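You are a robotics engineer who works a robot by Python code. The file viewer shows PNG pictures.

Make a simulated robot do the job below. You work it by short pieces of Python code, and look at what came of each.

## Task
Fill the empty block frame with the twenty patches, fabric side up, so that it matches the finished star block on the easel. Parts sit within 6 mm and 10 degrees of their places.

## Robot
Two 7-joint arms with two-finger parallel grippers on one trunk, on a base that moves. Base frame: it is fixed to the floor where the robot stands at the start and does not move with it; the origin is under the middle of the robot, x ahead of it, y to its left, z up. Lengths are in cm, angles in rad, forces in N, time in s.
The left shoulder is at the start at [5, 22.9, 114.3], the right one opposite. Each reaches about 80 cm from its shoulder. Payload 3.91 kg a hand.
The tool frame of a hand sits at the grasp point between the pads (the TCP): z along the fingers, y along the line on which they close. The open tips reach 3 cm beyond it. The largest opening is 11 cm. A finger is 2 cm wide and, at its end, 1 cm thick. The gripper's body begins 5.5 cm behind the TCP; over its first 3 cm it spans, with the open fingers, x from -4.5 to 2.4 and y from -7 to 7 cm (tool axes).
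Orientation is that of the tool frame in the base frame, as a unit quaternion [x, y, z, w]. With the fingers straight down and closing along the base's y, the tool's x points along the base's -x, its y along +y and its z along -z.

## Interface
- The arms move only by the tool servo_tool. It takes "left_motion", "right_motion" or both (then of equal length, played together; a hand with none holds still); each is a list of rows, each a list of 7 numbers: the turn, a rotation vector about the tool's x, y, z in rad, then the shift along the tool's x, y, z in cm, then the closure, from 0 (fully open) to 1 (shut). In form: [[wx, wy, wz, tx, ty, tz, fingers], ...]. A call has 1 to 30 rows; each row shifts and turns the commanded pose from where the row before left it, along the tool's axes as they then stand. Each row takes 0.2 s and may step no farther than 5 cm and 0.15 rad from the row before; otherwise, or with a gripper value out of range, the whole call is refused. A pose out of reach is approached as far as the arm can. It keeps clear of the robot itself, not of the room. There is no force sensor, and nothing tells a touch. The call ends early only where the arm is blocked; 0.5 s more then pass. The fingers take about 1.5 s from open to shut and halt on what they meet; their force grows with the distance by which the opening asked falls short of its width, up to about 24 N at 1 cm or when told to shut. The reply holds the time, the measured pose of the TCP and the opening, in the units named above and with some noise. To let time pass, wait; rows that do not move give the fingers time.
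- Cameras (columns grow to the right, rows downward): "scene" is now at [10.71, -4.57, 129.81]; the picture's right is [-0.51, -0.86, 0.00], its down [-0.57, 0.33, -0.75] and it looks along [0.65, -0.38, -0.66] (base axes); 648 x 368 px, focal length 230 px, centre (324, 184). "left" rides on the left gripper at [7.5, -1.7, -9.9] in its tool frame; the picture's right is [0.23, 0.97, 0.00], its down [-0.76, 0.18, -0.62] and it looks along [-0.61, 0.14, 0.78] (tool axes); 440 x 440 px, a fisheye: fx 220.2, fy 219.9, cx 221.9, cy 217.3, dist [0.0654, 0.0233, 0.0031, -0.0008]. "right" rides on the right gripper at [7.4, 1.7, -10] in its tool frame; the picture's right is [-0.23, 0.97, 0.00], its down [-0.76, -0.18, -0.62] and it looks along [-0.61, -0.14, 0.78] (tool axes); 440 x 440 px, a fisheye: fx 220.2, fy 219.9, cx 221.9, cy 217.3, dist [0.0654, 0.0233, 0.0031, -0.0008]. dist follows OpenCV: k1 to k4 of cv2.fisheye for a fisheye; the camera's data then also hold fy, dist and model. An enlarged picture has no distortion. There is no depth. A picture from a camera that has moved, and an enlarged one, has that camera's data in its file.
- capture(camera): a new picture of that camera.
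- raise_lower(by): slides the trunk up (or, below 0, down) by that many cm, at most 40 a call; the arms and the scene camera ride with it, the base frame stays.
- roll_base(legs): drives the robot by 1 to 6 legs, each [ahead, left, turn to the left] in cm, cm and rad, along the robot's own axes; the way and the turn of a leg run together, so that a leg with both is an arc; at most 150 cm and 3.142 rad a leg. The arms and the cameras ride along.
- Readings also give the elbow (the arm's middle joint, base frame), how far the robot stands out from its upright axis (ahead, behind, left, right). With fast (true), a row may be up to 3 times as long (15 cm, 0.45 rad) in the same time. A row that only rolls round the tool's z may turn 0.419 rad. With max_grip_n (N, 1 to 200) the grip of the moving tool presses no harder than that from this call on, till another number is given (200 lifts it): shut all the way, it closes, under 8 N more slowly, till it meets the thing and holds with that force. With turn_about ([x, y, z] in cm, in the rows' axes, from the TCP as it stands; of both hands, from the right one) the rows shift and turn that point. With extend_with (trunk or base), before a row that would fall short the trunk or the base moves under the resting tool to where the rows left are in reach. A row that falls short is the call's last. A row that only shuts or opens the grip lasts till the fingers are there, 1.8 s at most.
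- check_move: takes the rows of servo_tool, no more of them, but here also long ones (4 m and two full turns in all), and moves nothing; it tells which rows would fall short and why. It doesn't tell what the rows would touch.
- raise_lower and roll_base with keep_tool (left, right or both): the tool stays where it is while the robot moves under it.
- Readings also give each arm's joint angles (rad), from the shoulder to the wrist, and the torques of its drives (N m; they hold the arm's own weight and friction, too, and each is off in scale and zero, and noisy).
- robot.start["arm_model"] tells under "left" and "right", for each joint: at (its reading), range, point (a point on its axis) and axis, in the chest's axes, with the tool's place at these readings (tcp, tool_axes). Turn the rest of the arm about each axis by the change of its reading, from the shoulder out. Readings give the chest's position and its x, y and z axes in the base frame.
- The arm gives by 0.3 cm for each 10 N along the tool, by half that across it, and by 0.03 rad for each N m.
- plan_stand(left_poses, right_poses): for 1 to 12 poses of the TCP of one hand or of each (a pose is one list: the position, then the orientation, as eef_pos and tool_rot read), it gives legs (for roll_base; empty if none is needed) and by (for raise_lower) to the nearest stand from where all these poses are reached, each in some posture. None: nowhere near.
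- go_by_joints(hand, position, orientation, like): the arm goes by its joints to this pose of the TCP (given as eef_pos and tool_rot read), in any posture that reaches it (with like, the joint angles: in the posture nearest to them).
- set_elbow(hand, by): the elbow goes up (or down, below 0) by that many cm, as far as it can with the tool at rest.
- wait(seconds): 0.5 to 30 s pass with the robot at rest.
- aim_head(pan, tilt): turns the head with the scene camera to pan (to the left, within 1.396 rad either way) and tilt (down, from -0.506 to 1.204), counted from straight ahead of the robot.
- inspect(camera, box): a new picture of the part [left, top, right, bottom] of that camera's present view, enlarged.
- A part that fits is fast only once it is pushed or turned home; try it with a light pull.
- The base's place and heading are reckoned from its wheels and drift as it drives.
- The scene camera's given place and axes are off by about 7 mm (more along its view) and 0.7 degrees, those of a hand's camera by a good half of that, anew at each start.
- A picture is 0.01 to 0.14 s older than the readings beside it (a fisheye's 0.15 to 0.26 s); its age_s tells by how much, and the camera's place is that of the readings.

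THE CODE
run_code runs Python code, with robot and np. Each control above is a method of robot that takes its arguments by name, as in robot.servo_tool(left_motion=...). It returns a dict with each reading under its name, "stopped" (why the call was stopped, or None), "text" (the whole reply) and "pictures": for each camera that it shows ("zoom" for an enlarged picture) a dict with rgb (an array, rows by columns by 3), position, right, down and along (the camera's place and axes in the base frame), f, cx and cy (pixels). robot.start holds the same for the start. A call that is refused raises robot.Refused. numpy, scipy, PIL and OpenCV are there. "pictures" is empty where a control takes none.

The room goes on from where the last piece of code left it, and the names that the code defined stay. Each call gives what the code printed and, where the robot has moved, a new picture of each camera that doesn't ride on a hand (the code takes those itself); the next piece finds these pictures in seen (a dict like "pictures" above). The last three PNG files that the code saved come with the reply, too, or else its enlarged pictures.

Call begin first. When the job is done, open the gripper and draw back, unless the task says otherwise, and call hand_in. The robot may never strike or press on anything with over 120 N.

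Request:
begin()

```text
The code runs in /workdir/runs/start0.
t: 0.0
left_eef_pos: [41.4, -3.75, 114.12]
left_tool_rot: [-0.001, 1.0, 0.001, 0.0]
left_opening: 11.02
left_joint angles: [2.009, 0.115, -1.52, 1.412, 1.99, -1.731, 1.344]
left_joint torques: [11.48, 0.61, 4.14, -1.58, -0.02, 0.12, -0.07]
left_elbow: [32.91, 24.45, 127.49]
right_eef_pos: [28.54, -38.69, 110.48]
right_tool_rot: [0.0, 1.0, 0.001, 0.0]
right_opening: 10.99
right_joint angles: [0.567, 1.599, -0.009, 2.166, -1.211, 2.011, -2.473]
right_joint torques: [4.75, 8.26, 4.65, -1.55, 0.02, 0.02, 0.03]
right_elbow: [6.11, -53.83, 116.32]
trunk travel left (down, up): [-36.3, 14.0]
robot x, y, heading: [-0.07, 0.03, 0.0]
stands out: [46.0, 29.5, 30.1, 60.1]
chest position: [0.02, 0.03, 114.23]
chest axes: [[1.0, 0.0, 0.0], [0.0, 1.0, 0.0], [0.0, 0.0, 1.0]]
head pan, tilt: [-0.531, 0.721]
at 0 s; pictures: scene
```

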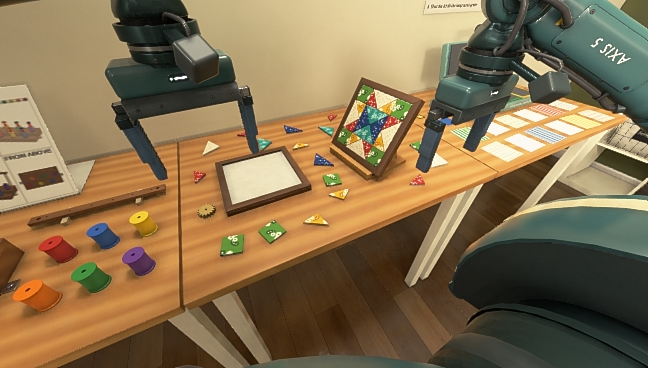

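```python
import numpy as np, cv2, json
from PIL import Image
print(robot.start.keys())
print(robot.start['pictures'].keys())
p=robot.start['pictures']['scene']
print({k:v for k,v in p.items() if k!='rgb'})
print(robot.start['arm_model'])
r=robot.inspect(camera='scene',box=[170,60,470,280])
print(r['text'])
Image.fromarray(r['pictures']['zoom']['rgb']).save('a.png')
print({k:v for k,v in r['pictures']['zoom'].items() if k!='rgb'}, r['pictures']['zoom']['rgb'].shape)
for c in ['left','right']:
    r=robot.capture(camera=c)
    Image.fromarray(r['pictures'][c]['rgb']).save(c+'.png')
    print({k:v for k,v in r['pictures'][c].items() if k!='rgb'})
```

```text
dict_keys(['stopped', 'text', 't', 'left_eef_pos', 'left_tool_rot', 'left_opening', 'left_joint angles', 'left_joint torques', 'left_elbow', 'right_eef_pos', 'right_tool_rot', 'right_opening', 'right_joint angles', 'right_joint torques', 'right_elbow', 'trunk travel left (down, up)', 'robot x, y, heading', 'stands out', 'chest position', 'chest axes', 'head pan, tilt', 'pictures', 'arm_model'])
dict_keys(['scene', 'right', 'left'])
{'position': array([ 10.71,  -4.57, 129.81]), 'right': array([-0.5059, -0.8626,  0.    ]), 'down': array([-0.5695,  0.334 , -0.7511]), 'along': array([ 0.6479, -0.38  , -0.6602]), 'f': 229.8, 'cx': 324.0, 'cy': 184.0, 'age_s': 0.045}
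{'left': {'at': [2.00957, 0.11467, -1.51983, 1.4118, 1.99002, -1.73137, 1.34355], 'range': [[-1.15192, 2.96706], [-0.40143, 2.56563], [-2.56563, 2.56563], [0.03491, 2.51327], [-2.86234, 2.86234], [-2.00713, 2.00713], [-3.00197, 3.00197]], 'point': [[5.0, 16.46, 0.0], [5.0, 22.9, 0.0], [13.36, 23.96, 3.93], [33.04, 24.46, 13.27], [36.93, 15.77, 15.62], [41.49, -3.84, 18.89], [41.49, -3.84, 13.39]], 'axis': [[0.0, -1.0, 0.0], [-0.4249, 0.0, 0.9053], [-0.8993, -0.1144, -0.4221], [0.4296, -0.0506, -0.9016], [-0.2232, 0.9615, -0.1603], [-0.9741, -0.2261, 0.0], [-0.0001, 0.0003, 1.0]], 'slides': [False, False, False, False, False, False, False], 'tcp': [41.49, -3.85, -0.11], 'tool_axes': [[-1.0, -0.0009, -0.0001], [-0.0009, 1.0, -0.0003], [0.0001, -0.0003, -1.0]]}, 'right': {'at': [0.56741, 1.5989, -0.00803, 2.16613, -1.21213, 2.00992, -2.47348], 'range': [[-1.15192, 2.96706], [-0.40143, 2.56563], [-2.56563, 2.56563], [0.03491, 2.51327], [-2.86234, 2.86234], [-2.00713, 2.00713], [-3.00197, 3.00197]], 'point': [[5.0, -16.46, 0.0], [5.0, -22.9, 0.0], [4.86, -32.2, 0.22], [6.23, -53.89, 1.79], [13.97, -50.16, 6.52], [28.46, -38.73, 15.21], [28.46, -38.73, 9.71]], 'axis': [[0.0, -1.0, 0.0], [-0.8433, 0.0, -0.5375], [-0.0151, -0.9996, 0.0236], [-0.5305, 0.028, 0.8472], [0.7102, 0.5604, 0.4261], [-0.6196, 0.7849, 0.0004], [0.0006, 0.0009, -1.0]], 'slides': [False, False, False, False, False, False, False], 'tcp': [28.47, -38.71, -3.79], 'tool_axes': [[-1.0, -0.0001, -0.0006], [-0.0001, 1.0, 0.0009], [0.0006, 0.0009, -1.0]]}}
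1.67 times; it has an f, cx and cy of its own
{'position': array([ 10.71,  -4.57, 129.81]), 'right': array([-0.5059, -0.8626,  0.    ]), 'down': array([-0.5695,  0.334 , -0.7511]), 'along': array([ 0.6479, -0.38  , -0.6602]), 'f': 384.5, 'cx': 330.7, 'cy': 207.4, 'age_s': 0.045} (368, 648, 3)
{'position': array([ 33.98,  -5.71, 124.11]), 'right': array([-2.265e-01,  9.740e-01, -7.000e-04]), 'down': array([0.7607, 0.1773, 0.6244]), 'along': array([ 0.6084,  0.1409, -0.7811]), 'f': 220.2, 'cx': 221.9, 'cy': 217.3, 'fy': 219.9, 'dist': array([ 0.0654,  0.0233,  0.0031, -0.0008]), 'model': 'fisheye', 'age_s': 0.257}
{'position': array([ 21.07, -37.07, 120.45]), 'right': array([0.2287, 0.9735, 0.0018]), 'down': array([ 0.7601, -0.1798,  0.6245]), 'along': array([ 0.6083, -0.1414, -0.781 ]), 'f': 220.2, 'cx': 221.9, 'cy': 217.3, 'fy': 219.9, 'dist': array([ 0.0654,  0.0233,  0.0031, -0.0008]), 'model': 'fisheye', 'age_s': 0.186}
at 0 s; pictures: a.png, left.png, right.png
```

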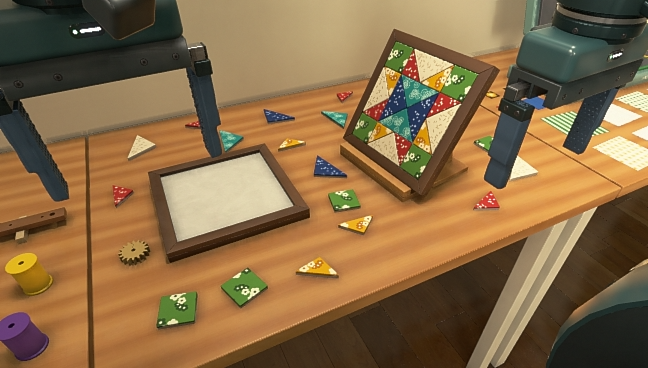

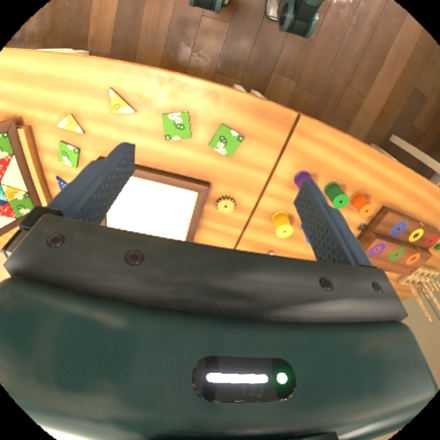

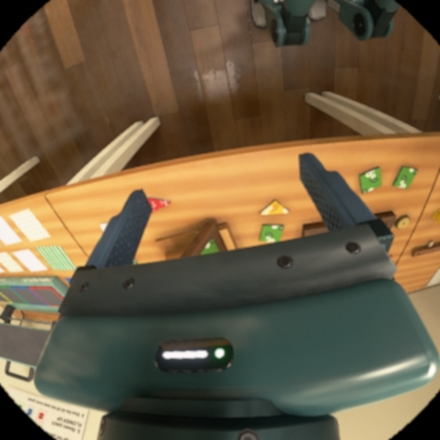

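```python
def zoom(cam,box,name=None):
    r=robot.inspect(camera=cam,box=list(box))
    z=r['pictures']['zoom']
    if name: Image.fromarray(z['rgb']).save(name)
    return z
z1=zoom('scene',[325,70,430,185],'a.png'); print(z1['rgb'].shape,z1['f'])
z2=zoom('scene',[180,100,345,195],'b.png')
z3=zoom('scene',[190,165,360,265],'c.png')
```

```text
(368, 648, 3) 735.5
at 0 s; pictures: a.png, b.png, c.png
```

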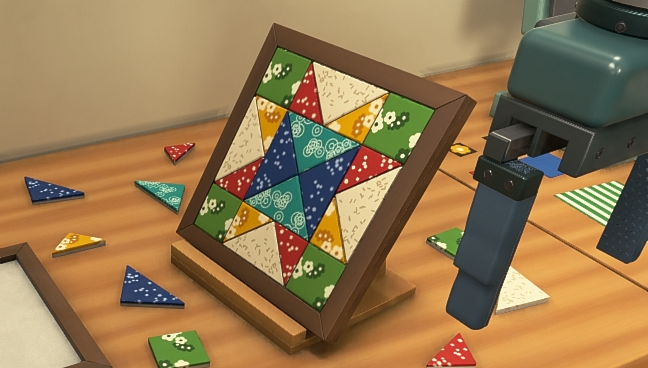

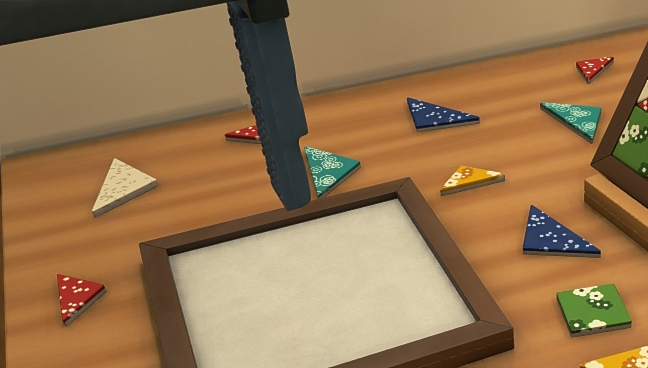

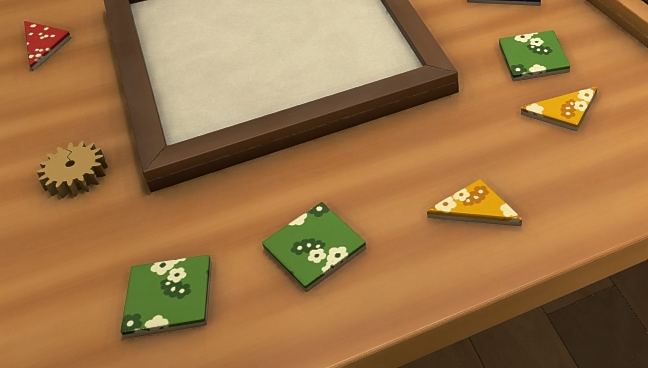

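```python
import time
lib='''
import numpy as np, cv2
from PIL import Image, ImageDraw
from scipy.spatial.transform import Rotation as Rot
def ray(p,u,v):
    if p.get('model')=='fisheye':
        K=np.array([[p['f'],0,p['cx']],[0,p['fy'],p['cy']],[0,0,1.]])
        xy=cv2.fisheye.undistortPoints(np.array([[[u,v]]],float),K,np.array(p['dist'],float))[0,0]
    else:
        xy=[(u-p['cx'])/p['f'],(v-p['cy'])/p['f']]
    d=np.array(p['right'])*xy[0]+np.array(p['down'])*xy[1]+np.array(p['along'])
    return np.array(p['position'],float),d/np.linalg.norm(d)
def onz(p,u,v,z):
    o,d=ray(p,u,v); return o+d*(z-o[2])/d[2]
def tri(rays):
    A=np.zeros((3,3));b=np.zeros(3)
    for o,d in rays:
        M=np.eye(3)-np.outer(d,d);A+=M;b+=M@o
    x=np.linalg.solve(A,b)
    return x,[round(float(np.linalg.norm(np.cross(x-o,d))),2) for o,d in rays]
def proj(p,P):
    P=np.asarray(P,float);sh=P.shape[:-1];P=P.reshape(-1,3)-np.array(p['position'])
    c=P@np.array([p['right'],p['down'],p['along']]).T
    if p.get('model')=='fisheye':
        r=np.hypot(c[:,0],c[:,1])+1e-12;th=np.arctan2(r,c[:,2]);k=p['dist']
        td=th*(1+k[0]*th**2+k[1]*th**4+k[2]*th**6+k[3]*th**8)
        uv=np.c_[p['f']*td*c[:,0]/r+p['cx'],p['fy']*td*c[:,1]/r+p['cy']]
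    else:
        uv=np.c_[p['f']*c[:,0]/c[:,2]+p['cx'],p['f']*c[:,1]/c[:,2]+p['cy']]
        uv[c[:,2]<=0]=-1e4
    return uv.reshape(sh+(2,))
def ortho(p,x0,x1,y0,y1,z,s):
    # top view: up = +x, left = +y ; s px per cm
    H=int(round((x1-x0)*s));W=int(round((y1-y0)*s))
    X=x1-(np.arange(H)+.5)/s;Y=y1-(np.arange(W)+.5)/s
    P=np.stack([np.repeat(X[:,None],W,1),np.repeat(Y[None],H,0),np.full((H,W),float(z))],-1)
    uv=proj(p,P).astype(np.float32)
    im=cv2.remap(p['rgb'],uv[...,0],uv[...,1],cv2.INTER_CUBIC)
    h,w=p['rgb'].shape[:2]
    m=(uv[...,0]>1)&(uv[...,0]<w-2)&(uv[...,1]>1)&(uv[...,1]<h-2)
    return im,m
'''
open('/workdir/lib.py','w').write(lib); exec(lib)
S=robot.start['pictures']
for a,b in [((206,211),(226,203)),((232,245),(226,140)),((272,232),(177,125)),((316,220),(121,102))]:
    print(tri([ray(S['scene'],*a),ray(S['left'],*b)]))
for a,b in [((232,245),(405,178)),((272,232),(370,180)),((316,220),(275,208))]:
    print(tri([ray(S['scene'],*a),ray(S['right'],*b)]))
```

```text
(array([59.53967321,  1.2251116 , 86.2952229 ]), [0.15, 0.15])
(array([46.40916717, -1.95610031, 85.89834228]), [0.14, 0.14])
(array([ 45.56791923, -10.96292708,  85.56594705]), [0.16, 0.16])
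(array([ 42.77038523, -21.15922562,  86.55178701]), [0.03, 0.03])
(array([47.81995427, -1.70430292, 84.16682385]), [0.02, 0.02])
(array([ 46.87343211, -11.03188631,  83.91615638]), [0.02, 0.02])
(array([ 61.34315989, -29.93745227,  65.28461796]), [2.28, 2.28])
at 0 s; pictures: none, as the robot has not moved
```

```python
lib2='''
ST={}
GR={'left':0.0,'right':0.0}
def upd(r):
    for k,v in r.items():
        if k not in('pictures','text'): ST[k]=v
    if r.get('stopped'): print('STOPPED:',r['stopped'])
    return r
def pose(h): return np.array(ST[h+'_eef_pos'],float),Rot.from_quat(ST[h+'_tool_rot'])
R0=Rot.from_quat([0,1,0,0])
def down(yaw,tilt=0,roll=0):
    # yaw (deg) about base z ; tilt (deg) about tool y ; roll about tool x
    return Rot.from_euler('z',yaw,degrees=True)*R0*Rot.from_euler('y',tilt,degrees=True)*Rot.from_euler('x',roll,degrees=True)
def rows_to(p0,r0,p1,r1,g,step=4.0,astep=0.14):
    d=np.asarray(p1,float)-p0;w=(r0.inv()*r1).as_rotvec()
    n=max(1,int(np.ceil(max(np.linalg.norm(d)/step,np.linalg.norm(w)/astep))))
    rows=[];r=r0
    for i in range(n):
        rows.append([*map(float,w/n),*map(float,r.inv().apply(d/n)),float(g)])
        r=r*Rot.from_rotvec(w/n)
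    return rows
def play(h,rows,**kw):
    r=None
    for i in range(0,len(rows),30):
        r=upd(robot.servo_tool(**{h+'_motion':rows[i:i+30]},**kw))
        if r.get('stopped'): break
    return r
def move(h,p1,r1=None,step=4.0,astep=0.14,**kw):
    p0,r0=pose(h)
    if r1 is None: r1=r0
    r=play(h,rows_to(p0,r0,p1,r1,GR[h],step,astep),**kw)
    return r
def err(h,p1,r1):
    p,r=pose(h); return np.round(p-np.array(p1),2),np.round(np.degrees((r*r1.inv()).as_rotvec()),2)
def show(h):
    p,r=pose(h);m=(r*R0.inv())
    print(h,np.round(p,2),'ypr',np.round(m.as_euler('ZYX',degrees=True),1),'open',ST[h+'_opening'],'q',ST[h+'_joint angles'])
def cap(c,name=None):
    r=robot.capture(camera=c);p=r['pictures'][c]
    if name: Image.fromarray(p['rgb']).save(name)
    return p
def save(im,name): Image.fromarray(np.asarray(im).astype(np.uint8)).save(name)
'''
open('/workdir/lib2.py','w').write(lib2); exec(lib2)
upd(robot.start)
r=move('left',[32,32,114],down(0)); print(r['text']); print(r['pictures'].keys())
r=upd(robot.aim_head(pan=-0.2,tilt=0.75)); print(r['text'])
```

```text
t: 2.5
left_eef_pos: [32.08, 32.1, 113.89]
left_tool_rot: [-0.001, 1.0, 0.0, 0.0]
left_opening: 11.02
left_joint angles: [2.025, 1.292, -1.401, 2.091, 2.014, -2.014, 0.913]
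left_joint torques: [6.68, -2.82, 3.72, -1.17, 0.04, 0.06, -0.02]
left_elbow: [14.29, 51.96, 119.26]
right_eef_pos: [28.55, -38.7, 110.47]
right_tool_rot: [0.0, 1.0, 0.001, 0.0]
right_opening: 10.99
right_joint angles: [0.579, 1.599, -0.021, 2.166, -1.213, 2.011, -2.473]
right_joint torques: [4.71, 7.8, 4.58, -1.49, -0.06, 0.03, 0.0]
right_elbow: [6.11, -53.83, 116.32]
left joints allow a turn about the tool's z of: [3.84, -2.094]
trunk travel left (down, up): [-36.3, 14.0]
robot x, y, heading: [-0.07, 0.03, 0.0]
stands out: [36.8, 29.5, 58.6, 60.1]
chest position: [0.03, 0.02, 114.25]
chest axes: [[1.0, -0.0001, -0.0001], [0.0001, 1.0, 0.0001], [0.0001, -0.0001, 1.0]]
head pan, tilt: [-0.531, 0.721]
dict_keys([])
t: 3.7
left_eef_pos: [32.07, 32.05, 113.92]
left_tool_rot: [-0.002, 1.0, 0.001, 0.0]
left_opening: 11.02
left_joint angles: [2.025, 1.288, -1.403, 2.091, 2.014, -2.016, 0.916]
left_joint torques: [6.28, -3.24, 3.56, -1.34, -0.02, 0.12, -0.08]
left_elbow: [14.21, 52.21, 119.08]
right_eef_pos: [28.54, -38.69, 110.48]
right_tool_rot: [0.0, 1.0, 0.001, 0.0]
right_opening: 10.99
right_joint angles: [0.579, 1.599, -0.021, 2.166, -1.213, 2.011, -2.473]
right_joint torques: [4.36, 8.18, 4.71, -1.6, 0.02, 0.01, 0.03]
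right_elbow: [6.11, -53.83, 116.32]
trunk travel left (down, up): [-36.3, 14.0]
robot x, y, heading: [-0.07, 0.03, 0.0]
stands out: [36.8, 29.5, 58.6, 60.1]
chest position: [0.02, 0.03, 114.25]
chest axes: [[1.0, 0.0, 0.0], [0.0, 1.0, 0.0], [0.0, 0.0, 1.0]]
head pan, tilt: [-0.202, 0.752]
at 4 s; pictures: scene
```

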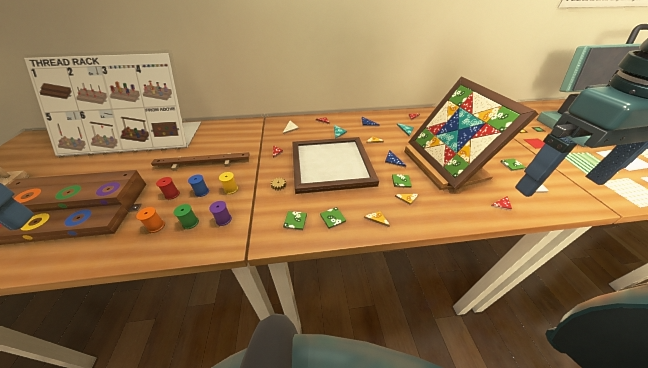

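```python
r=move('right',[22,-50,116],down(0)); show('right')
def mosaic(x0,x1,y0,y1,z,s,tile=(162,92),cam='scene',base=None):
    p=base or cap(cam)
    cs=proj(p,[[x0,y0,z],[x0,y1,z],[x1,y0,z],[x1,y1,z]])
    h,w=p['rgb'].shape[:2]
    l,t=np.maximum(cs.min(0),0);r_,b=np.minimum(cs.max(0),[w,h])
    out,_=ortho(p,x0,x1,y0,y1,z,s);zs=[]
    nx=int(np.ceil((r_-l)/(tile[0]-6)));ny=int(np.ceil((b-t)/(tile[1]-6)))
    for j in range(ny):
        for i in range(nx):
            a=min(l+i*(tile[0]-6),w-tile[0]);c=min(t+j*(tile[1]-6),h-tile[1])
            q=zoom(cam,[int(a),int(c),int(a)+tile[0],int(c)+tile[1]]);zs.append(q)
            im,m=ortho(q,x0,x1,y0,y1,z,s);out[m]=im[m]
    return out,zs
def grid(im,x0,x1,y0,y1,s,st=10):
    im=im.copy()
    for x in np.arange(np.ceil(x0/st)*st,x1+.01,st):
        v=int((x1-x)*s);cv2.line(im,(0,v),(12,v),(255,255,255),1);cv2.putText(im,'%g'%x,(14,v+4),0,.4,(255,255,255),1)
        for y in np.arange(np.ceil(y0/st)*st,y1+.01,st):
            cv2.drawMarker(im,(int((y1-y)*s),v),(0,0,0),0,6,1)
    for y in np.arange(np.ceil(y0/st)*st,y1+.01,st):
        u=int((y1-y)*s);cv2.putText(im,'%g'%y,(u-8,12),0,.4,(255,255,255),1)
    return im
B=(32,102,-75,15)
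t0=time.time()
im,zs0=mosaic(*B,85.5,12)
print(time.time()-t0,len(zs0))
save(grid(im,*B,12),'a.png')
```

```text
right [ 22.1 -50.  115.8] ypr [-0.  -0.2  0.3] open 10.99 q [1.07, 2.005, -0.545, 1.923, -1.145, 2.004, -3.023]
11.624587059020996 9
at 5 s; pictures: scene, a.png
```

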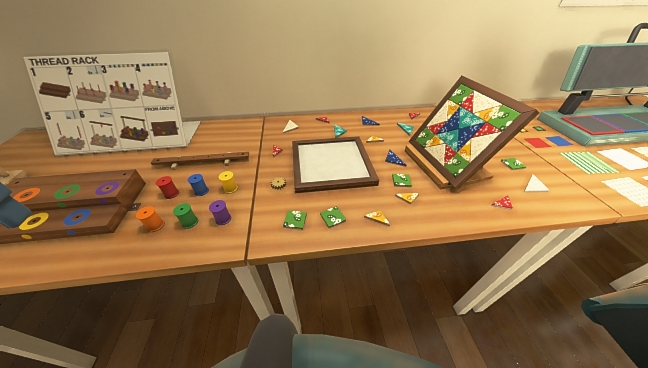

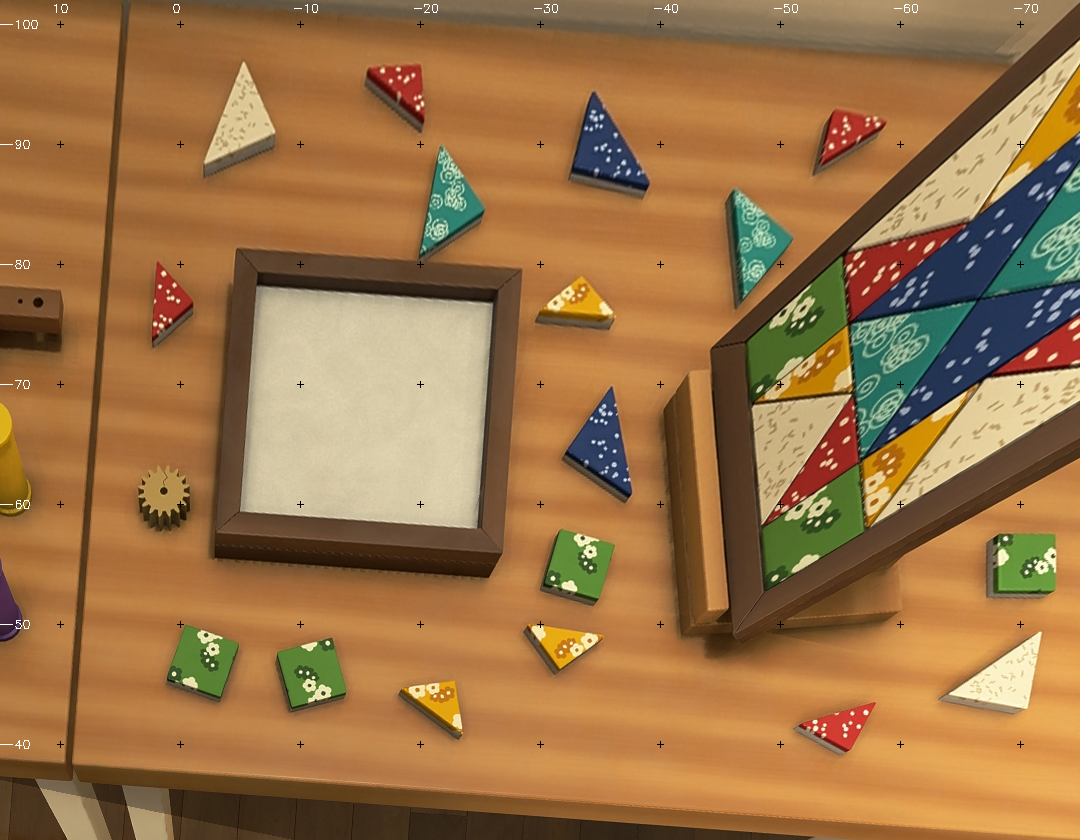

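```python
r=move('left',[25,40,112],down(-90)); show('left'); print(r['text'])
p=cap('left'); save(cv2.resize(p['rgb'],None,fx=2,fy=2,interpolation=cv2.INTER_CUBIC),'a.png')
```

```text
left [ 27.94  36.79 112.71] ypr [-56.3  -0.3  -0.2] open 11.02 q [2.92, 1.489, -2.3, 2.169, 2.028, -2.016, -0.234]
t: 7.2
left_eef_pos: [27.94, 36.79, 112.71]
left_tool_rot: [0.472, 0.882, -0.003, 0.001]
left_opening: 11.02
left_joint angles: [2.92, 1.489, -2.3, 2.169, 2.028, -2.016, -0.234]
left_joint torques: [3.9, -6.8, 3.62, -1.33, -0.16, 0.1, -0.03]
left_elbow: [7.23, 53.8, 117.85]
left hand out of reach, approached as far as the arm can: row 8 (row 8: joint 1, 6 at its end (1 is at the shoulder); short by 0.6 cm and 0.07 rad)
right_eef_pos: [22.13, -50.07, 115.86]
right_tool_rot: [0.001, 1.0, 0.001, 0.0]
right_opening: 10.99
right_joint angles: [1.08, 1.997, -0.55, 1.925, -1.154, 2.011, -3.014]
right_joint torques: [1.08, 4.97, 4.49, -1.69, 0.01, -0.06, 0.01]
right_elbow: [-4.72, -51.38, 121.47]
left joints allow a turn about the tool's z of: [2.618, -3.142]
trunk travel left (down, up): [-36.3, 14.0]
robot x, y, heading: [-0.07, 0.03, 0.0]
stands out: [34.4, 29.5, 60.1, 57.6]
chest position: [-0.06, 0.04, 114.3]
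chest axes: [[1.0, 0.0, -0.0001], [0.0, 1.0, 0.0], [0.0001, 0.0, 1.0]]
head pan, tilt: [-0.201, 0.752]
at 7 s; pictures: scene, a.png
```

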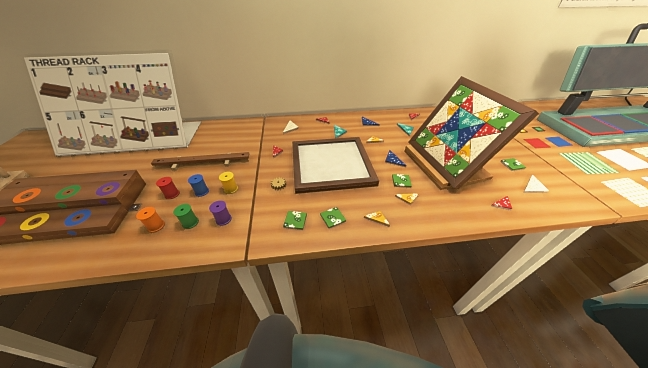

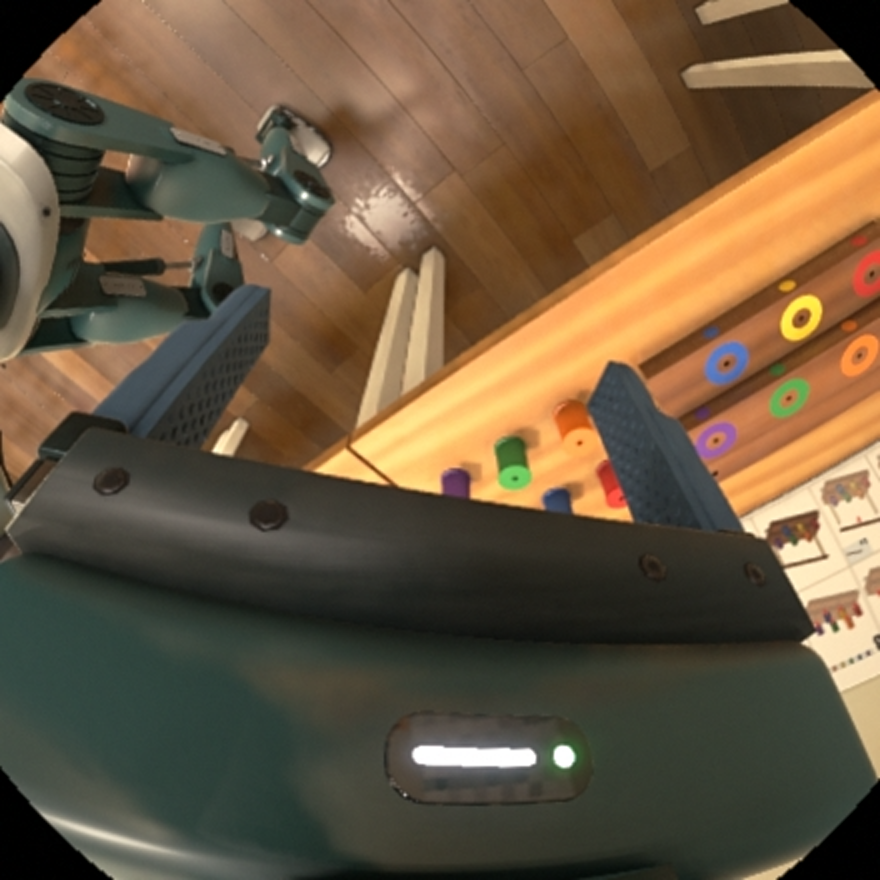

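```python
lib3='''
from scipy.optimize import least_squares
AM=robot.start['arm_model']
def fk_chest(h,q,pts=False):
    m=AM[h];R=np.eye(3);t=np.zeros(3);P=[]
    for i in range(7):
        a=np.array(m['axis'][i]);a=a/np.linalg.norm(a);c=np.array(m['point'][i])
        P.append(R@c+t)
        Ri=Rot.from_rotvec(a*(q[i]-m['at'][i])).as_matrix()
        t=t+R@(c-Ri@c);R=R@Ri
    p=R@np.array(m['tcp'])+t;M=R@np.array(m['tool_axes']).T
    return (p,M,np.array(P)) if pts else (p,M)
def chest(): return np.array(ST['chest position']),np.array(ST['chest axes']).T
def fk(h,q,ch=None):
    c,C=ch or chest();p,M,P=fk_chest(h,q,True)
    return c+C@p,Rot.from_matrix(C@M),c+P@C.T
def ik(h,p,r,q0=None,ch=None,margin=0.03):
    c,C=ch or chest();pc=C.T@(np.array(p)-c);Mc=C.T@r.as_matrix()
    rg=np.array(AM[h]['range']);lo=rg[:,0]+margin;hi=rg[:,1]-margin
    q0=np.clip(np.array(ST[h+'_joint angles'] if q0 is None else q0,float),lo+1e-3,hi-1e-3)
    def f(q):
        a,M=fk_chest(h,q)
        return np.r_[a-pc,20*Rot.from_matrix(M@Mc.T).as_rotvec(),0.05*(q-q0)]
    s=least_squares(f,q0,bounds=(lo,hi),max_nfev=60)
    return s.x,float(np.linalg.norm(s.fun[:6]))
def stand(x,y,th,z=114.25): return np.array([x,y,z]),Rot.from_euler('z',th).as_matrix()
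'''
open('/workdir/lib3.py','w').write(lib3); exec(lib3)
print(fk('left',ST['left_joint angles'])[0],ST['left_eef_pos'])
pA=cap('left')
# look back at the body
tg=down(-80,tilt=-35)
print(tg.as_matrix())
print(ik('left',[28,42,108],tg))
print(ik('left',[30,42,108],down(-80,tilt=35)))
```

```text
[ 27.87033067  36.81771081 112.71046093] [27.94, 36.79, 112.71]
[[-0.14224426  0.98480775  0.0996005 ]
 [ 0.80670728  0.17364818 -0.56486252]
 [-0.57357644  0.         -0.81915204]]
(array([ 2.7470171 ,  1.9331169 , -2.11922555,  1.94364203,  2.08102123,
       -1.97713   , -0.97730757]), 0.00018184929938769404)
(array([ 2.73036006,  1.19463409, -2.53563   ,  2.23373935,  1.60355126,
       -1.97713   , -0.62306704]), 1.8056391184608707)
at 7 s; pictures: none, as the robot has not moved
```

```python
r=move('left',[26,44,106],down(-95,tilt=-40)); show('left')
pB=cap('left'); save(cv2.resize(pB['rgb'],None,fx=2,fy=2,interpolation=cv2.INTER_CUBIC),'a.png')
print({k:v for k,v in pB.items() if k!='rgb'})
```

```text
left [ 27.93  36.84 112.51] ypr [-57.4  -1.2  -0.4] open 11.02 q [2.918, 1.511, -2.293, 2.171, 2.019, -2.014, -0.26]
{'position': array([ 22.37,  42.5 , 122.23]), 'right': array([ 0.6995,  0.7146, -0.0107]), 'down': array([ 0.5544, -0.5331,  0.6392]), 'along': array([ 0.4511, -0.453 , -0.769 ]), 'f': 220.2, 'cx': 221.9, 'cy': 217.3, 'fy': 219.9, 'dist': array([ 0.0654,  0.0233,  0.0031, -0.0008]), 'model': 'fisheye', 'age_s': 0.229}
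at 8 s; pictures: scene, a.png
```

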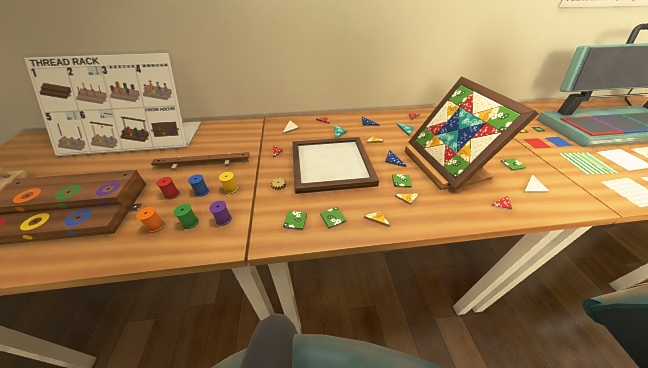

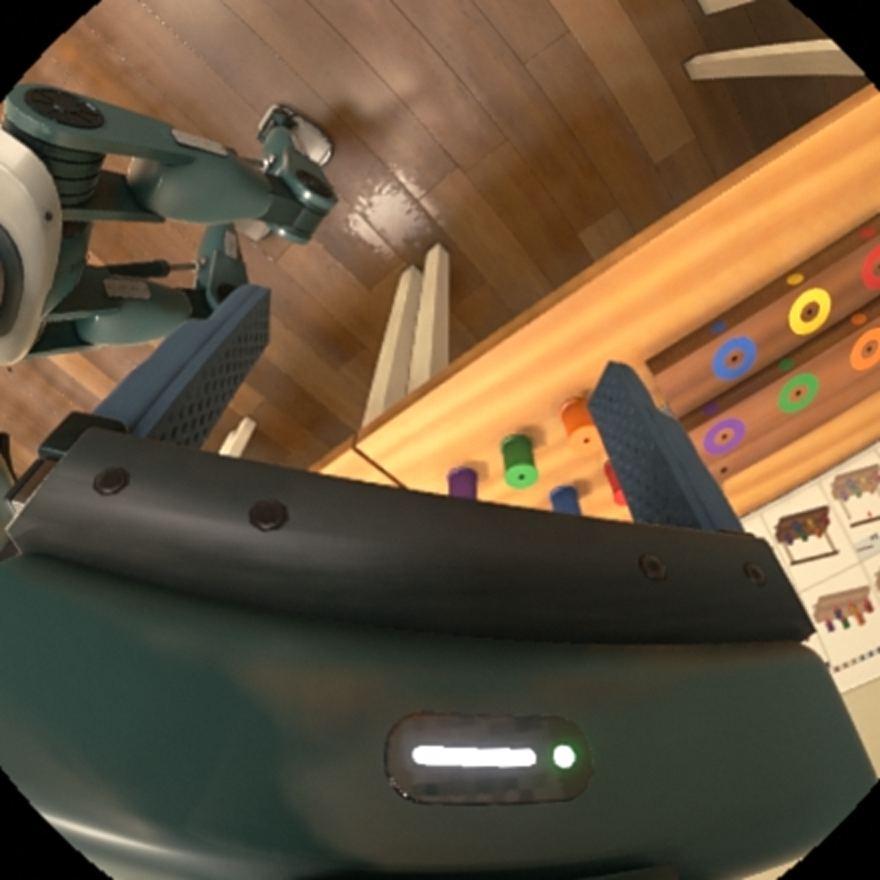

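```python
def upd(r):
    for k,v in r.items():
        if k not in('pictures','text'): ST[k]=v
    if r.get('stopped'): print('STOPPED:',r['stopped'])
    ST['short']=False
    for l in r.get('text','').split('\n'):
        if 'out of reach' in l or 'short' in l or 'block' in l or 'bump' in l: print('!!',l);ST['short']=True
    return r
def play(h,rows,**kw):
    r=None
    for i in range(0,len(rows),30):
        r=upd(robot.servo_tool(**{h+'_motion':rows[i:i+30]},**kw))
        if r.get('stopped') or ST['short']: break
    return r
def goj(h,p,r,like=None):
    kw={} if like is None else {'like':[float(x) for x in like]}
    return upd(robot.go_by_joints(hand=h,position=[float(x) for x in p],orientation=[float(x) for x in r.as_quat()],**kw))
tg=down(-100,tilt=-55)
q,e=ik('left',[27,36,112],tg);print(q,e)
r=goj('left',[27,36,112],tg,q); show('left')
pB=cap('left'); save(cv2.resize(pB['rgb'],None,fx=2,fy=2,interpolation=cv2.INTER_CUBIC),'a.png')
print({k:v for k,v in pB.items() if k!='rgb'})
```

```text
[ 2.93706     1.8746033  -2.38367838  1.90450906  2.49084363 -1.92198611
 -1.07482983] 0.00016288754708691176
left [ 26.88  36.05 111.92] ypr [-100.2  -55.3    0.4] open 11.02 q [1.953, 1.763, -1.618, 1.906, 2.606, -1.775, -1.307]
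{'position': array([ 27.36,  48.65, 111.43]), 'right': array([ 0.982 , -0.0415, -0.1843]), 'down': array([0.1862, 0.0464, 0.9814]), 'along': array([-0.0322, -0.998 ,  0.0533]), 'f': 220.2, 'cx': 221.9, 'cy': 217.3, 'fy': 219.9, 'dist': array([ 0.0654,  0.0233,  0.0031, -0.0008]), 'model': 'fisheye', 'age_s': 0.233}
at 10 s; pictures: scene, a.png
```

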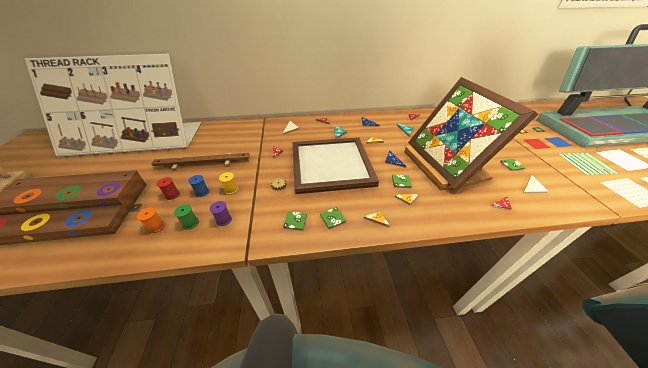

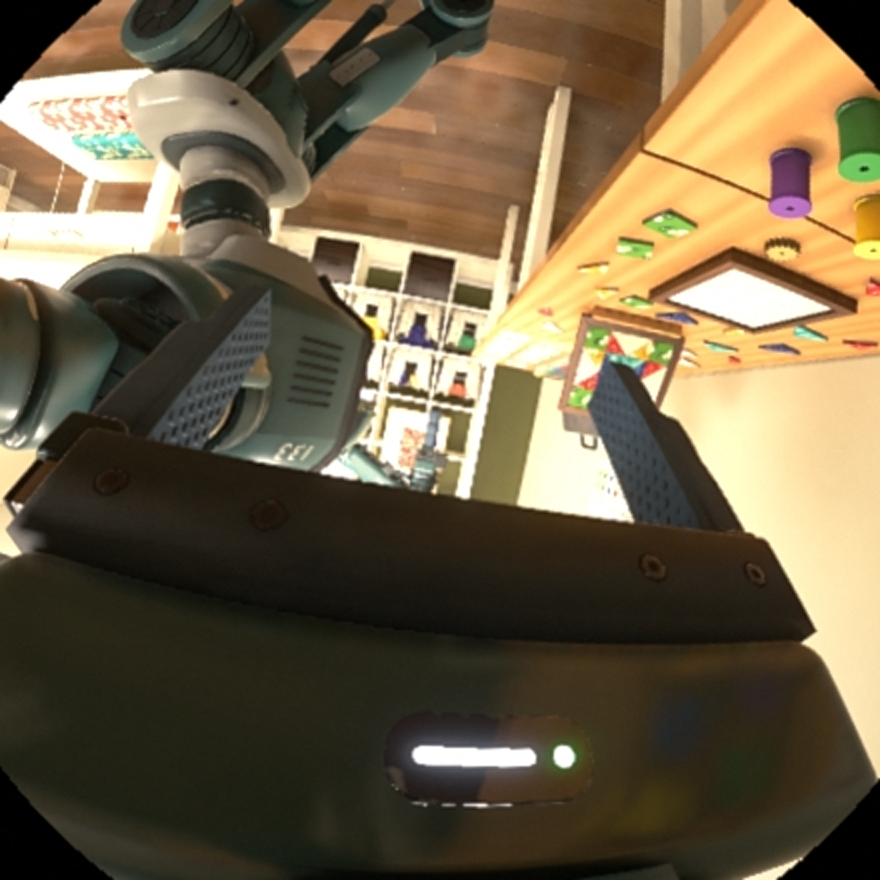

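```python
def ony(p,u,v,y):
    o,d=ray(p,u,v); return np.round(o+d*(y-o[1])/d[1],1)
for n,(u,v),ys in [('hip plate front',(308,185),(0,8)),('hip plate side',(135,100),(15,18)),('hip motor',(160,30),(18,20)),('waist',(272,215),(0,)),('chest low',(330,280),(0,8)),('chest front',(372,345),(0,8)),('knee',(490,20),(-10,-12)),('hip front',(305,120),(0,5))]:
    print(n,[ony(pB,u/2,v/2,y) for y in ys])
print(tri([ray(pA,52/2,103/2),ray(pB,155/2,8/2)]), tri([ray(pA,47/2,211/2),ray(pB,234/2,101/2)]))
print('knee L',[ony(pA,330/2,200/2,y) for y in (10,14)])
```

```text
hip plate front [array([ 3.8,  0. , 87. ]), array([ 7.7,  8. , 91. ])]
hip plate side [array([-11.8,  15. ,  84.9]), array([-8.3, 18. , 87.3])]
hip motor [array([-8.9, 18. , 78.6]), array([-6.5, 20. , 80.8])]
waist [array([ 0.1,  0. , 91.4])]
chest low [array([ 9.5,  0. , 98.8]), array([ 12.4,   8. , 100.9])]
chest front [array([ 16. ,   0. , 105.6]), array([ 17.9,   8. , 106.6])]
knee [array([ 20.4, -10. ,  46.6]), array([ 20.1, -12. ,  44.4])]
hip front [array([ 0.8,  0. , 77.5]), array([ 3.5,  5. , 81. ])]
(array([-18.1731389 ,  12.67137292,  68.78291629]), [0.26, 0.26]) (array([-4.72749061,  8.54697379, 80.76803521]), [0.47, 0.47])
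knee L [array([14.5, 10. , 10.4]), array([15.4, 14. , 24.4])]
at 10 s; pictures: none, as the robot has not moved
```

```python
sc=seen['scene']
for u,v in [(458,312),(470,314),(296,333)]: print(onz(sc,u,v,0))
for u,v in [(590,228),(562,232),(240,268),(278,264)]: print(onz(sc,u,v,80))
print(onz(pB,563/2,90/2,0),onz(pB,513/2,208/2,0), onz(pA,432/2,255/2,0), onz(pA,408/2,272/2,0))
q,e=ik('left',[34,30,113],down(0),q0=[2.025, 1.292, -1.401, 2.091, 2.014, -2.014, 0.913]);print(q,e)
r=goj('left',[34,30,113],down(0),q); show('left')
r=upd(robot.roll_base(legs=[[0,-85,0]]));print(r['text'])
r=upd(robot.aim_head(pan=0.2,tilt=0.72))
```

```text
[ 38.56433633 -78.10584308   0.        ]
[ 36.48233375 -83.57556667   0.        ]
[45.97896765  5.15173873  0.        ]
[ 33.11602185 -77.51615641  80.        ]
[ 33.54692181 -69.12221475  80.        ]
[40.09538841 11.91906099 80.        ]
[39.34414009  3.38973608 80.        ]
[ 40.78993215 -76.24446197   0.        ] [  33.93225179 -169.91506687    0.        ] [44.20704265 15.63558726  0.        ] [43.10222186  7.24887975  0.        ]
[ 1.99714027  1.21153823 -1.43213287  2.07130152  1.98420757 -1.95737253
  0.95246049] 1.3446772005427497e-05
left [ 34.1   29.96 112.99] ypr [-0.   0.1 -0.1] open 11.02 q [1.991, 1.21, -1.422, 2.061, 1.984, -1.965, 0.949]
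t: 21.3
left_eef_pos: [34.05, -57.3, 112.91]
left_tool_rot: [0.002, 1.0, -0.001, -0.002]
left_opening: 11.02
left_joint angles: [1.991, 1.21, -1.422, 2.061, 1.984, -1.965, 0.948]
left_joint torques: [7.14, -2.7, 3.7, -1.36, -0.04, 0.11, -0.06]
left_elbow: [16.76, -36.19, 119.62]
right_eef_pos: [22.01, -137.13, 115.83]
right_tool_rot: [0.002, 1.0, 0.001, 0.0]
right_opening: 10.99
right_joint angles: [1.077, 2.002, -0.553, 1.929, -1.152, 2.004, -3.016]
right_joint torques: [1.23, 5.19, 4.95, -1.97, 0.03, 0.01, 0.0]
right_elbow: [-4.96, -138.5, 121.52]
trunk travel left (down, up): [-36.3, 14.0]
robot x, y, heading: [-0.11, -87.13, -0.007]
stands out: [38.8, 29.5, 57.6, 57.6]
chest position: [-0.04, -87.23, 114.26]
chest axes: [[1.0, -0.0028, 0.0], [0.0028, 1.0, 0.0007], [0.0, -0.0007, 1.0]]
head pan, tilt: [-0.202, 0.752]
at 23 s; pictures: scene
```

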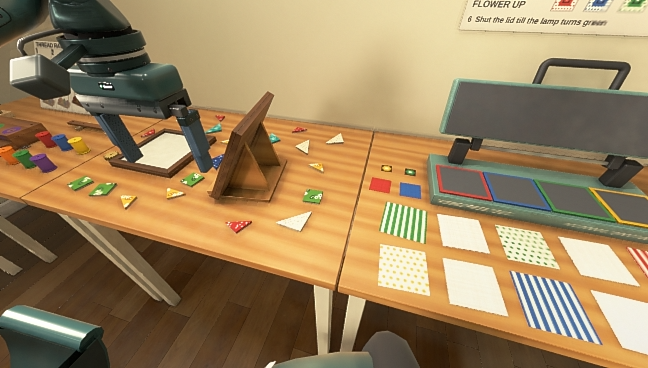

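```python
B=(28,100,-95,-30)
im,zs1=mosaic(*B,85.5,13)
save(grid(im,*B,13),'a.png')
sc1=cap('scene')
z=zoom('scene',[195,85,365,235],'b.png')
```

```text
at 23 s; pictures: a.png, b.png
```

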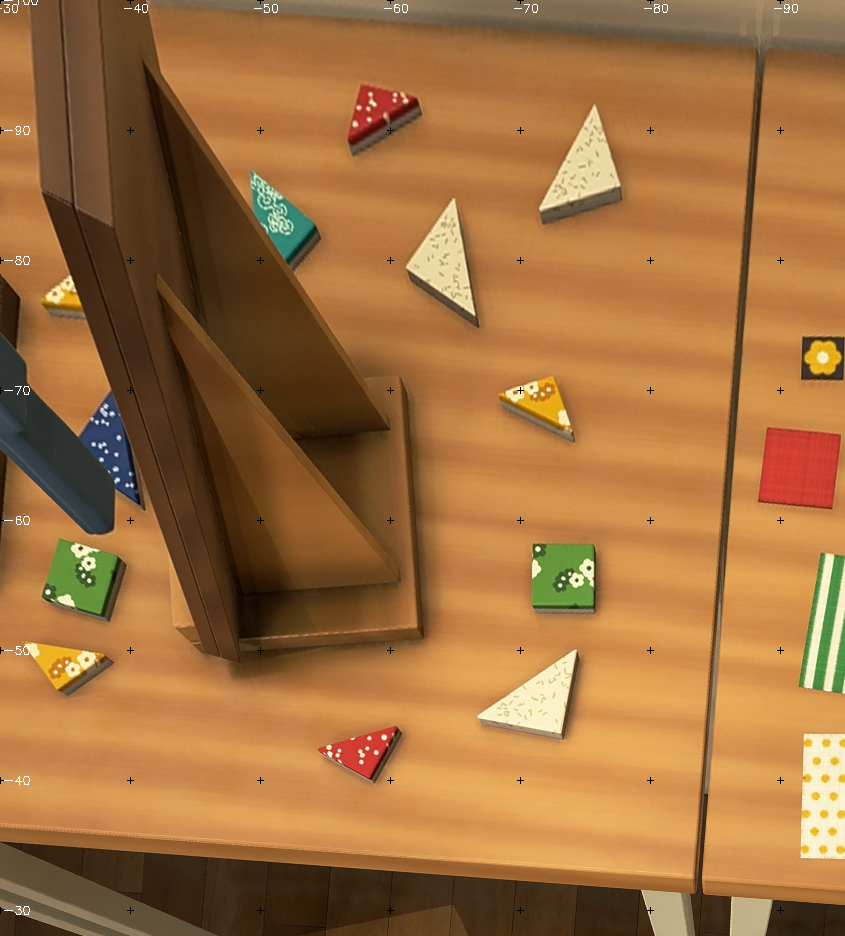

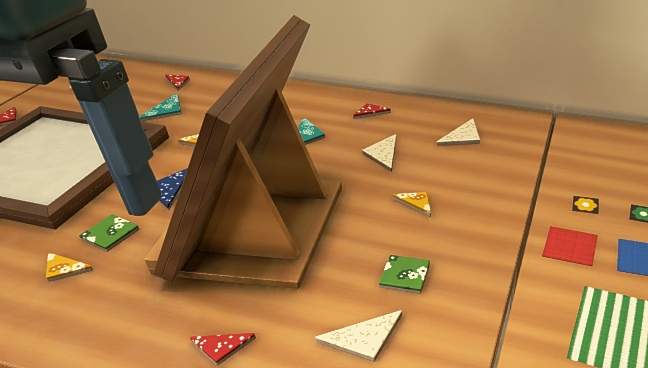

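```python
r=upd(robot.roll_base(legs=[[0,42,0],[16,0,0]]));print(r['text'])
r=upd(robot.aim_head(pan=0.0,tilt=0.95))
```

```text
t: 28.1
left_eef_pos: [50.59, -16.78, 113.05]
left_tool_rot: [0.011, 1.0, -0.002, -0.001]
left_opening: 11.02
left_joint angles: [1.99, 1.21, -1.422, 2.061, 1.984, -1.965, 0.948]
left_joint torques: [7.32, -2.37, 3.72, -1.39, -0.01, 0.13, -0.08]
left_elbow: [33.59, 4.59, 119.73]
right_eef_pos: [37.2, -96.45, 115.75]
right_tool_rot: [0.01, 1.0, 0.001, 0.0]
right_opening: 10.99
right_joint angles: [1.077, 2.002, -0.553, 1.929, -1.152, 2.004, -3.016]
right_joint torques: [1.25, 5.17, 4.91, -2.07, -0.03, 0.03, 0.01]
right_elbow: [10.28, -97.38, 121.56]
trunk travel left (down, up): [-36.3, 14.0]
robot x, y, heading: [16.2, -45.99, -0.021]
stands out: [38.9, 29.5, 57.6, 57.6]
chest position: [16.05, -46.21, 114.31]
chest axes: [[0.9998, -0.0199, -0.0002], [0.0199, 0.9998, 0.0], [0.0002, 0.0, 1.0]]
head pan, tilt: [0.202, 0.721]
at 29 s; pictures: scene
```

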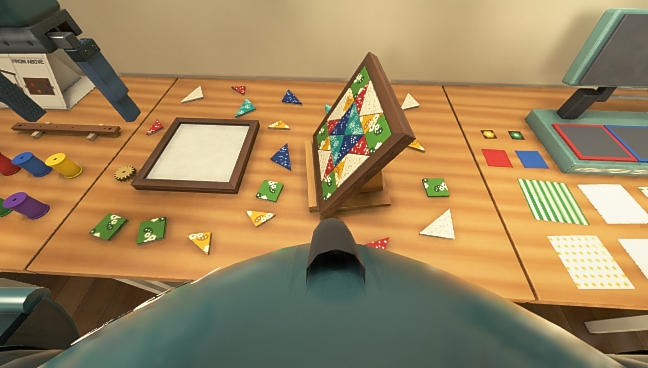

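```python
B=(32,100,-90,12)
im,zs2=mosaic(*B,85.5,11)
save(grid(im,*B,11),'a.png')
sc2=cap('scene')
r=move('left',[52,-14,98],down(0)); show('left')
p=cap('left'); save(cv2.resize(p['rgb'],None,fx=2,fy=2,interpolation=cv2.INTER_CUBIC),'b.png')
uv=proj(p,[46,-12,85.5]);print(uv)
z=zoom('left',[uv[0]-55,uv[1]-55,uv[0]+55,uv[1]+55],'c.png');print({k:v for k,v in z.items() if k!='rgb'},z['rgb'].shape)
```

```text
left [ 51.83 -14.16  97.82] ypr [ 0.2  0.2 -0.1] open 11.02 q [1.656, 1.375, -1.571, 2.175, 1.635, -1.63, 0.824]
[257.30066754  92.31399353]
{'position': array([ 44.4 , -15.85, 107.7 ]), 'right': array([-0.2301,  0.9731,  0.0012]), 'down': array([0.7637, 0.1799, 0.62  ]), 'along': array([ 0.6032,  0.1436, -0.7846]), 'f': 615.8, 'cx': 91.9, 'cy': 641.6, 'age_s': 0.25} (440, 440, 3)
at 31 s; pictures: scene, a.png, b.png, c.png
```

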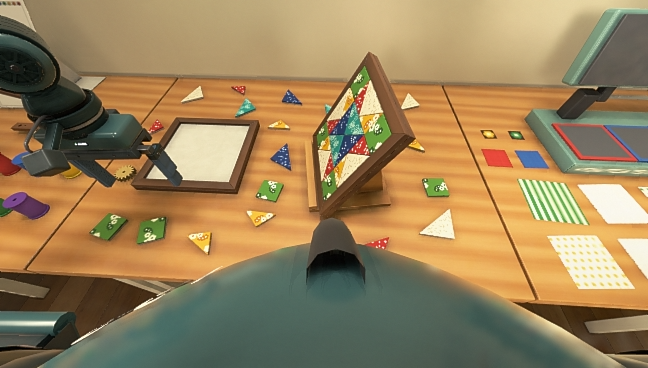

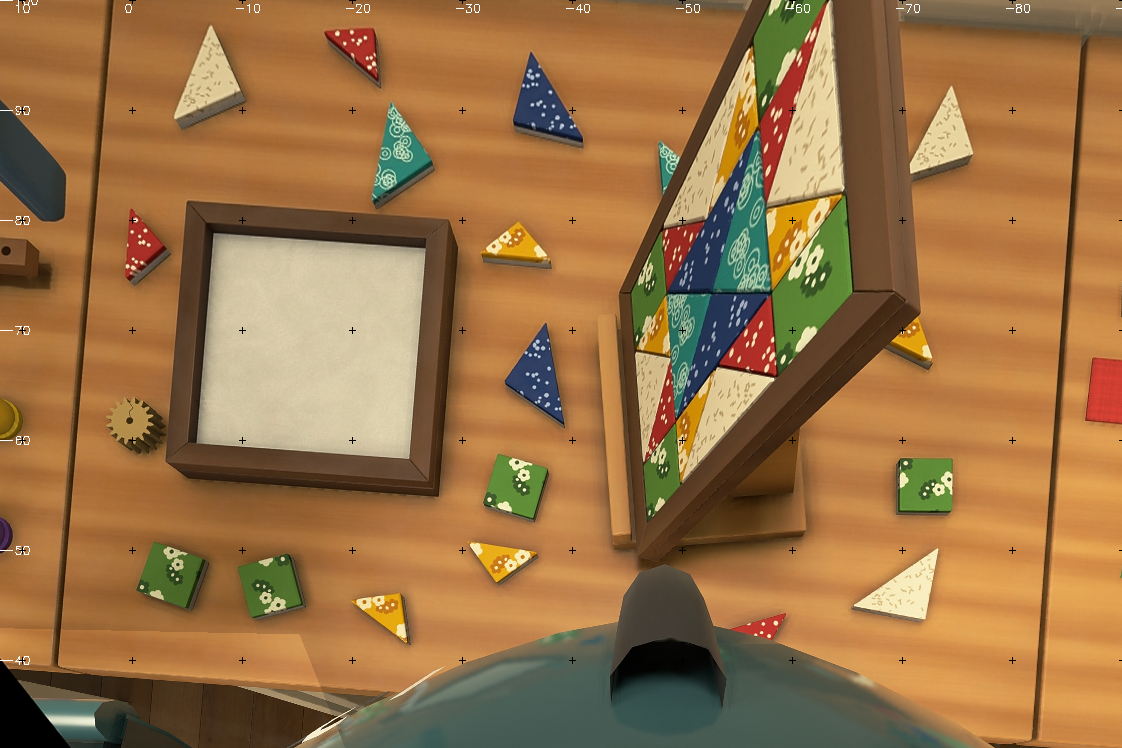

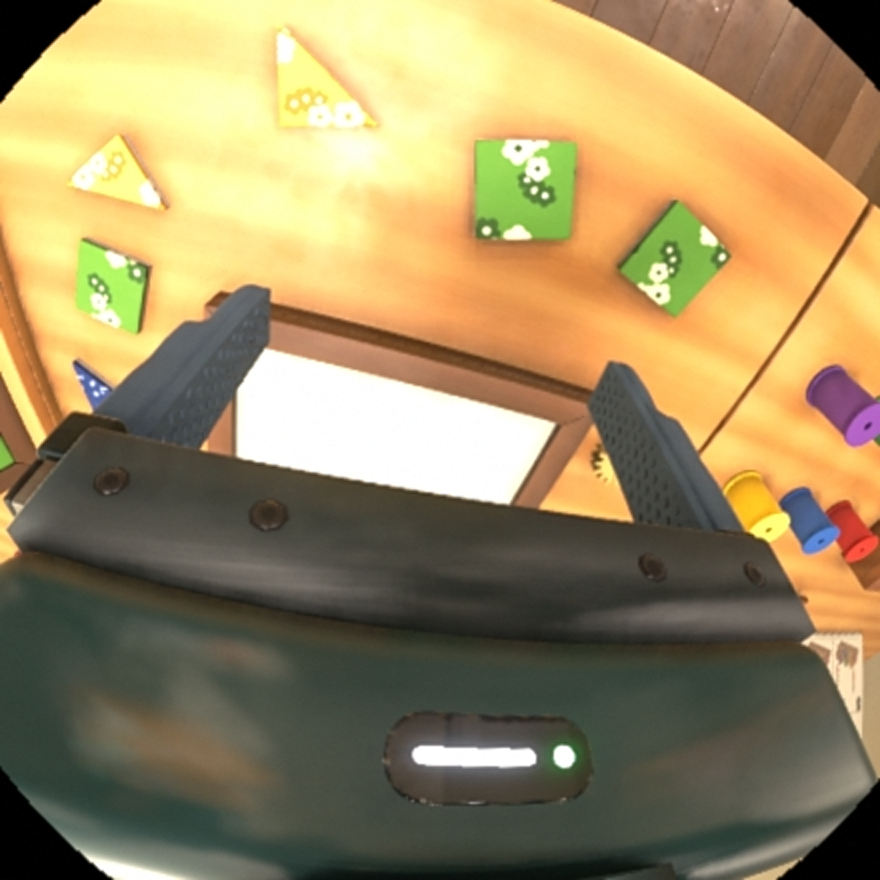

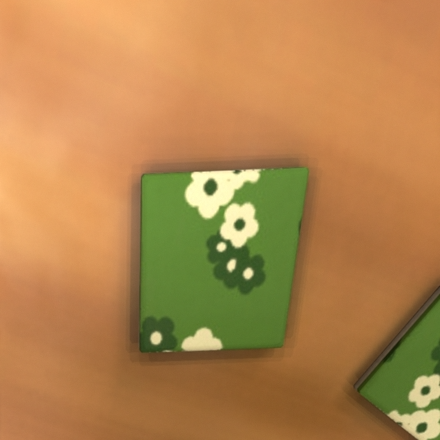

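```python
import pickle
def camnom(h):
    # nominal camera pose in tool frame, from a picture and the readings beside it
    return CN[h]
def mkcam(h,p_,r_):
    t,M=CN[h]
    A=r_.as_matrix()@M
    return dict(position=p_+r_.apply(t),right=A[:,0],down=A[:,1],along=A[:,2],f=220.2,fy=219.9,cx=221.9,cy=217.3,dist=np.array([0.0654,0.0233,0.0031,-0.0008]),model='fisheye')
CN={}
for h,sg in (('left',1),('right',-1)):
    ts=[];Ms=[]
    for i in range(4):
        r=robot.capture(camera=h);p=r['pictures'][h]
        if i==0: print([k for k in r.keys()])
        if h+'_eef_pos' in r: upd(r)
        P,R=pose(h)
        ts.append(R.inv().apply(p['position']-P));Ms.append(R.inv().as_matrix()@np.array([p['right'],p['down'],p['along']]).T)
        print(h,p['position'],p['along'],P,np.round(ts[-1],3))
    CN[h]=(np.mean(ts,0),Rot.from_matrix(Ms).mean().as_matrix())
    print(CN[h])
for i in range(4):
    r=upd(robot.wait(seconds=0.5));print(r['left_eef_pos'],r['left_tool_rot'],r['left_opening'],r['right_eef_pos'])
```

```text
['stopped', 'text', 'taken', 'pictures']
left [ 44.4  -15.85 107.7 ] [ 0.6032  0.1436 -0.7846] [ 51.83 -14.16  97.82] [ 7.476 -1.68  -9.847]
left [ 44.4  -15.85 107.7 ] [ 0.6032  0.1436 -0.7846] [ 51.83 -14.16  97.82] [ 7.476 -1.68  -9.847]
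left [ 44.4  -15.85 107.7 ] [ 0.6032  0.1436 -0.7846] [ 51.83 -14.16  97.82] [ 7.476 -1.68  -9.847]
left [ 44.4  -15.85 107.7 ] [ 0.6032  0.1436 -0.7846] [ 51.83 -14.16  97.82] [ 7.476 -1.68  -9.847]
(array([ 7.47619346, -1.67991443, -9.8468177 ]), array([[ 0.22625649, -0.7619185 , -0.60686753],
       [ 0.97406525,  0.17556429,  0.14273774],
       [-0.00221026, -0.62342392,  0.78188089]]))
['stopped', 'text', 'taken', 'pictures']
right [ 29.89 -94.73 125.67] [ 0.605  -0.1539 -0.7813] [ 37.23 -96.45 115.76] [ 7.373  1.593 -9.907]
right [ 29.89 -94.73 125.67] [ 0.605  -0.1539 -0.7813] [ 37.23 -96.45 115.76] [ 7.373  1.593 -9.907]
right [ 29.89 -94.73 125.67] [ 0.605  -0.1539 -0.7813] [ 37.23 -96.45 115.76] [ 7.373  1.593 -9.907]
right [ 29.89 -94.73 125.67] [ 0.605  -0.1539 -0.7813] [ 37.23 -96.45 115.76] [ 7.373  1.593 -9.907]
(array([ 7.37312685,  1.59268542, -9.90668731]), array([[-0.22735684, -0.76075959, -0.6079093 ],
       [ 0.97380994, -0.17649359, -0.1433325 ],
       [ 0.00174948, -0.62457574,  0.78096228]]))
[51.84, -14.18, 97.86] [-0.002, 1.0, -0.001, -0.001] 11.02 [37.24, -96.45, 115.76]
[51.84, -14.18, 97.87] [-0.002, 1.0, -0.001, -0.001] 11.02 [37.23, -96.45, 115.76]
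[51.84, -14.19, 97.87] [-0.002, 1.0, -0.001, -0.001] 11.02 [37.24, -96.45, 115.76]
[51.84, -14.18, 97.87] [-0.002, 1.0, -0.001, -0.002] 11.02 [37.23, -96.45, 115.76]
at 33 s; pictures: scene
```

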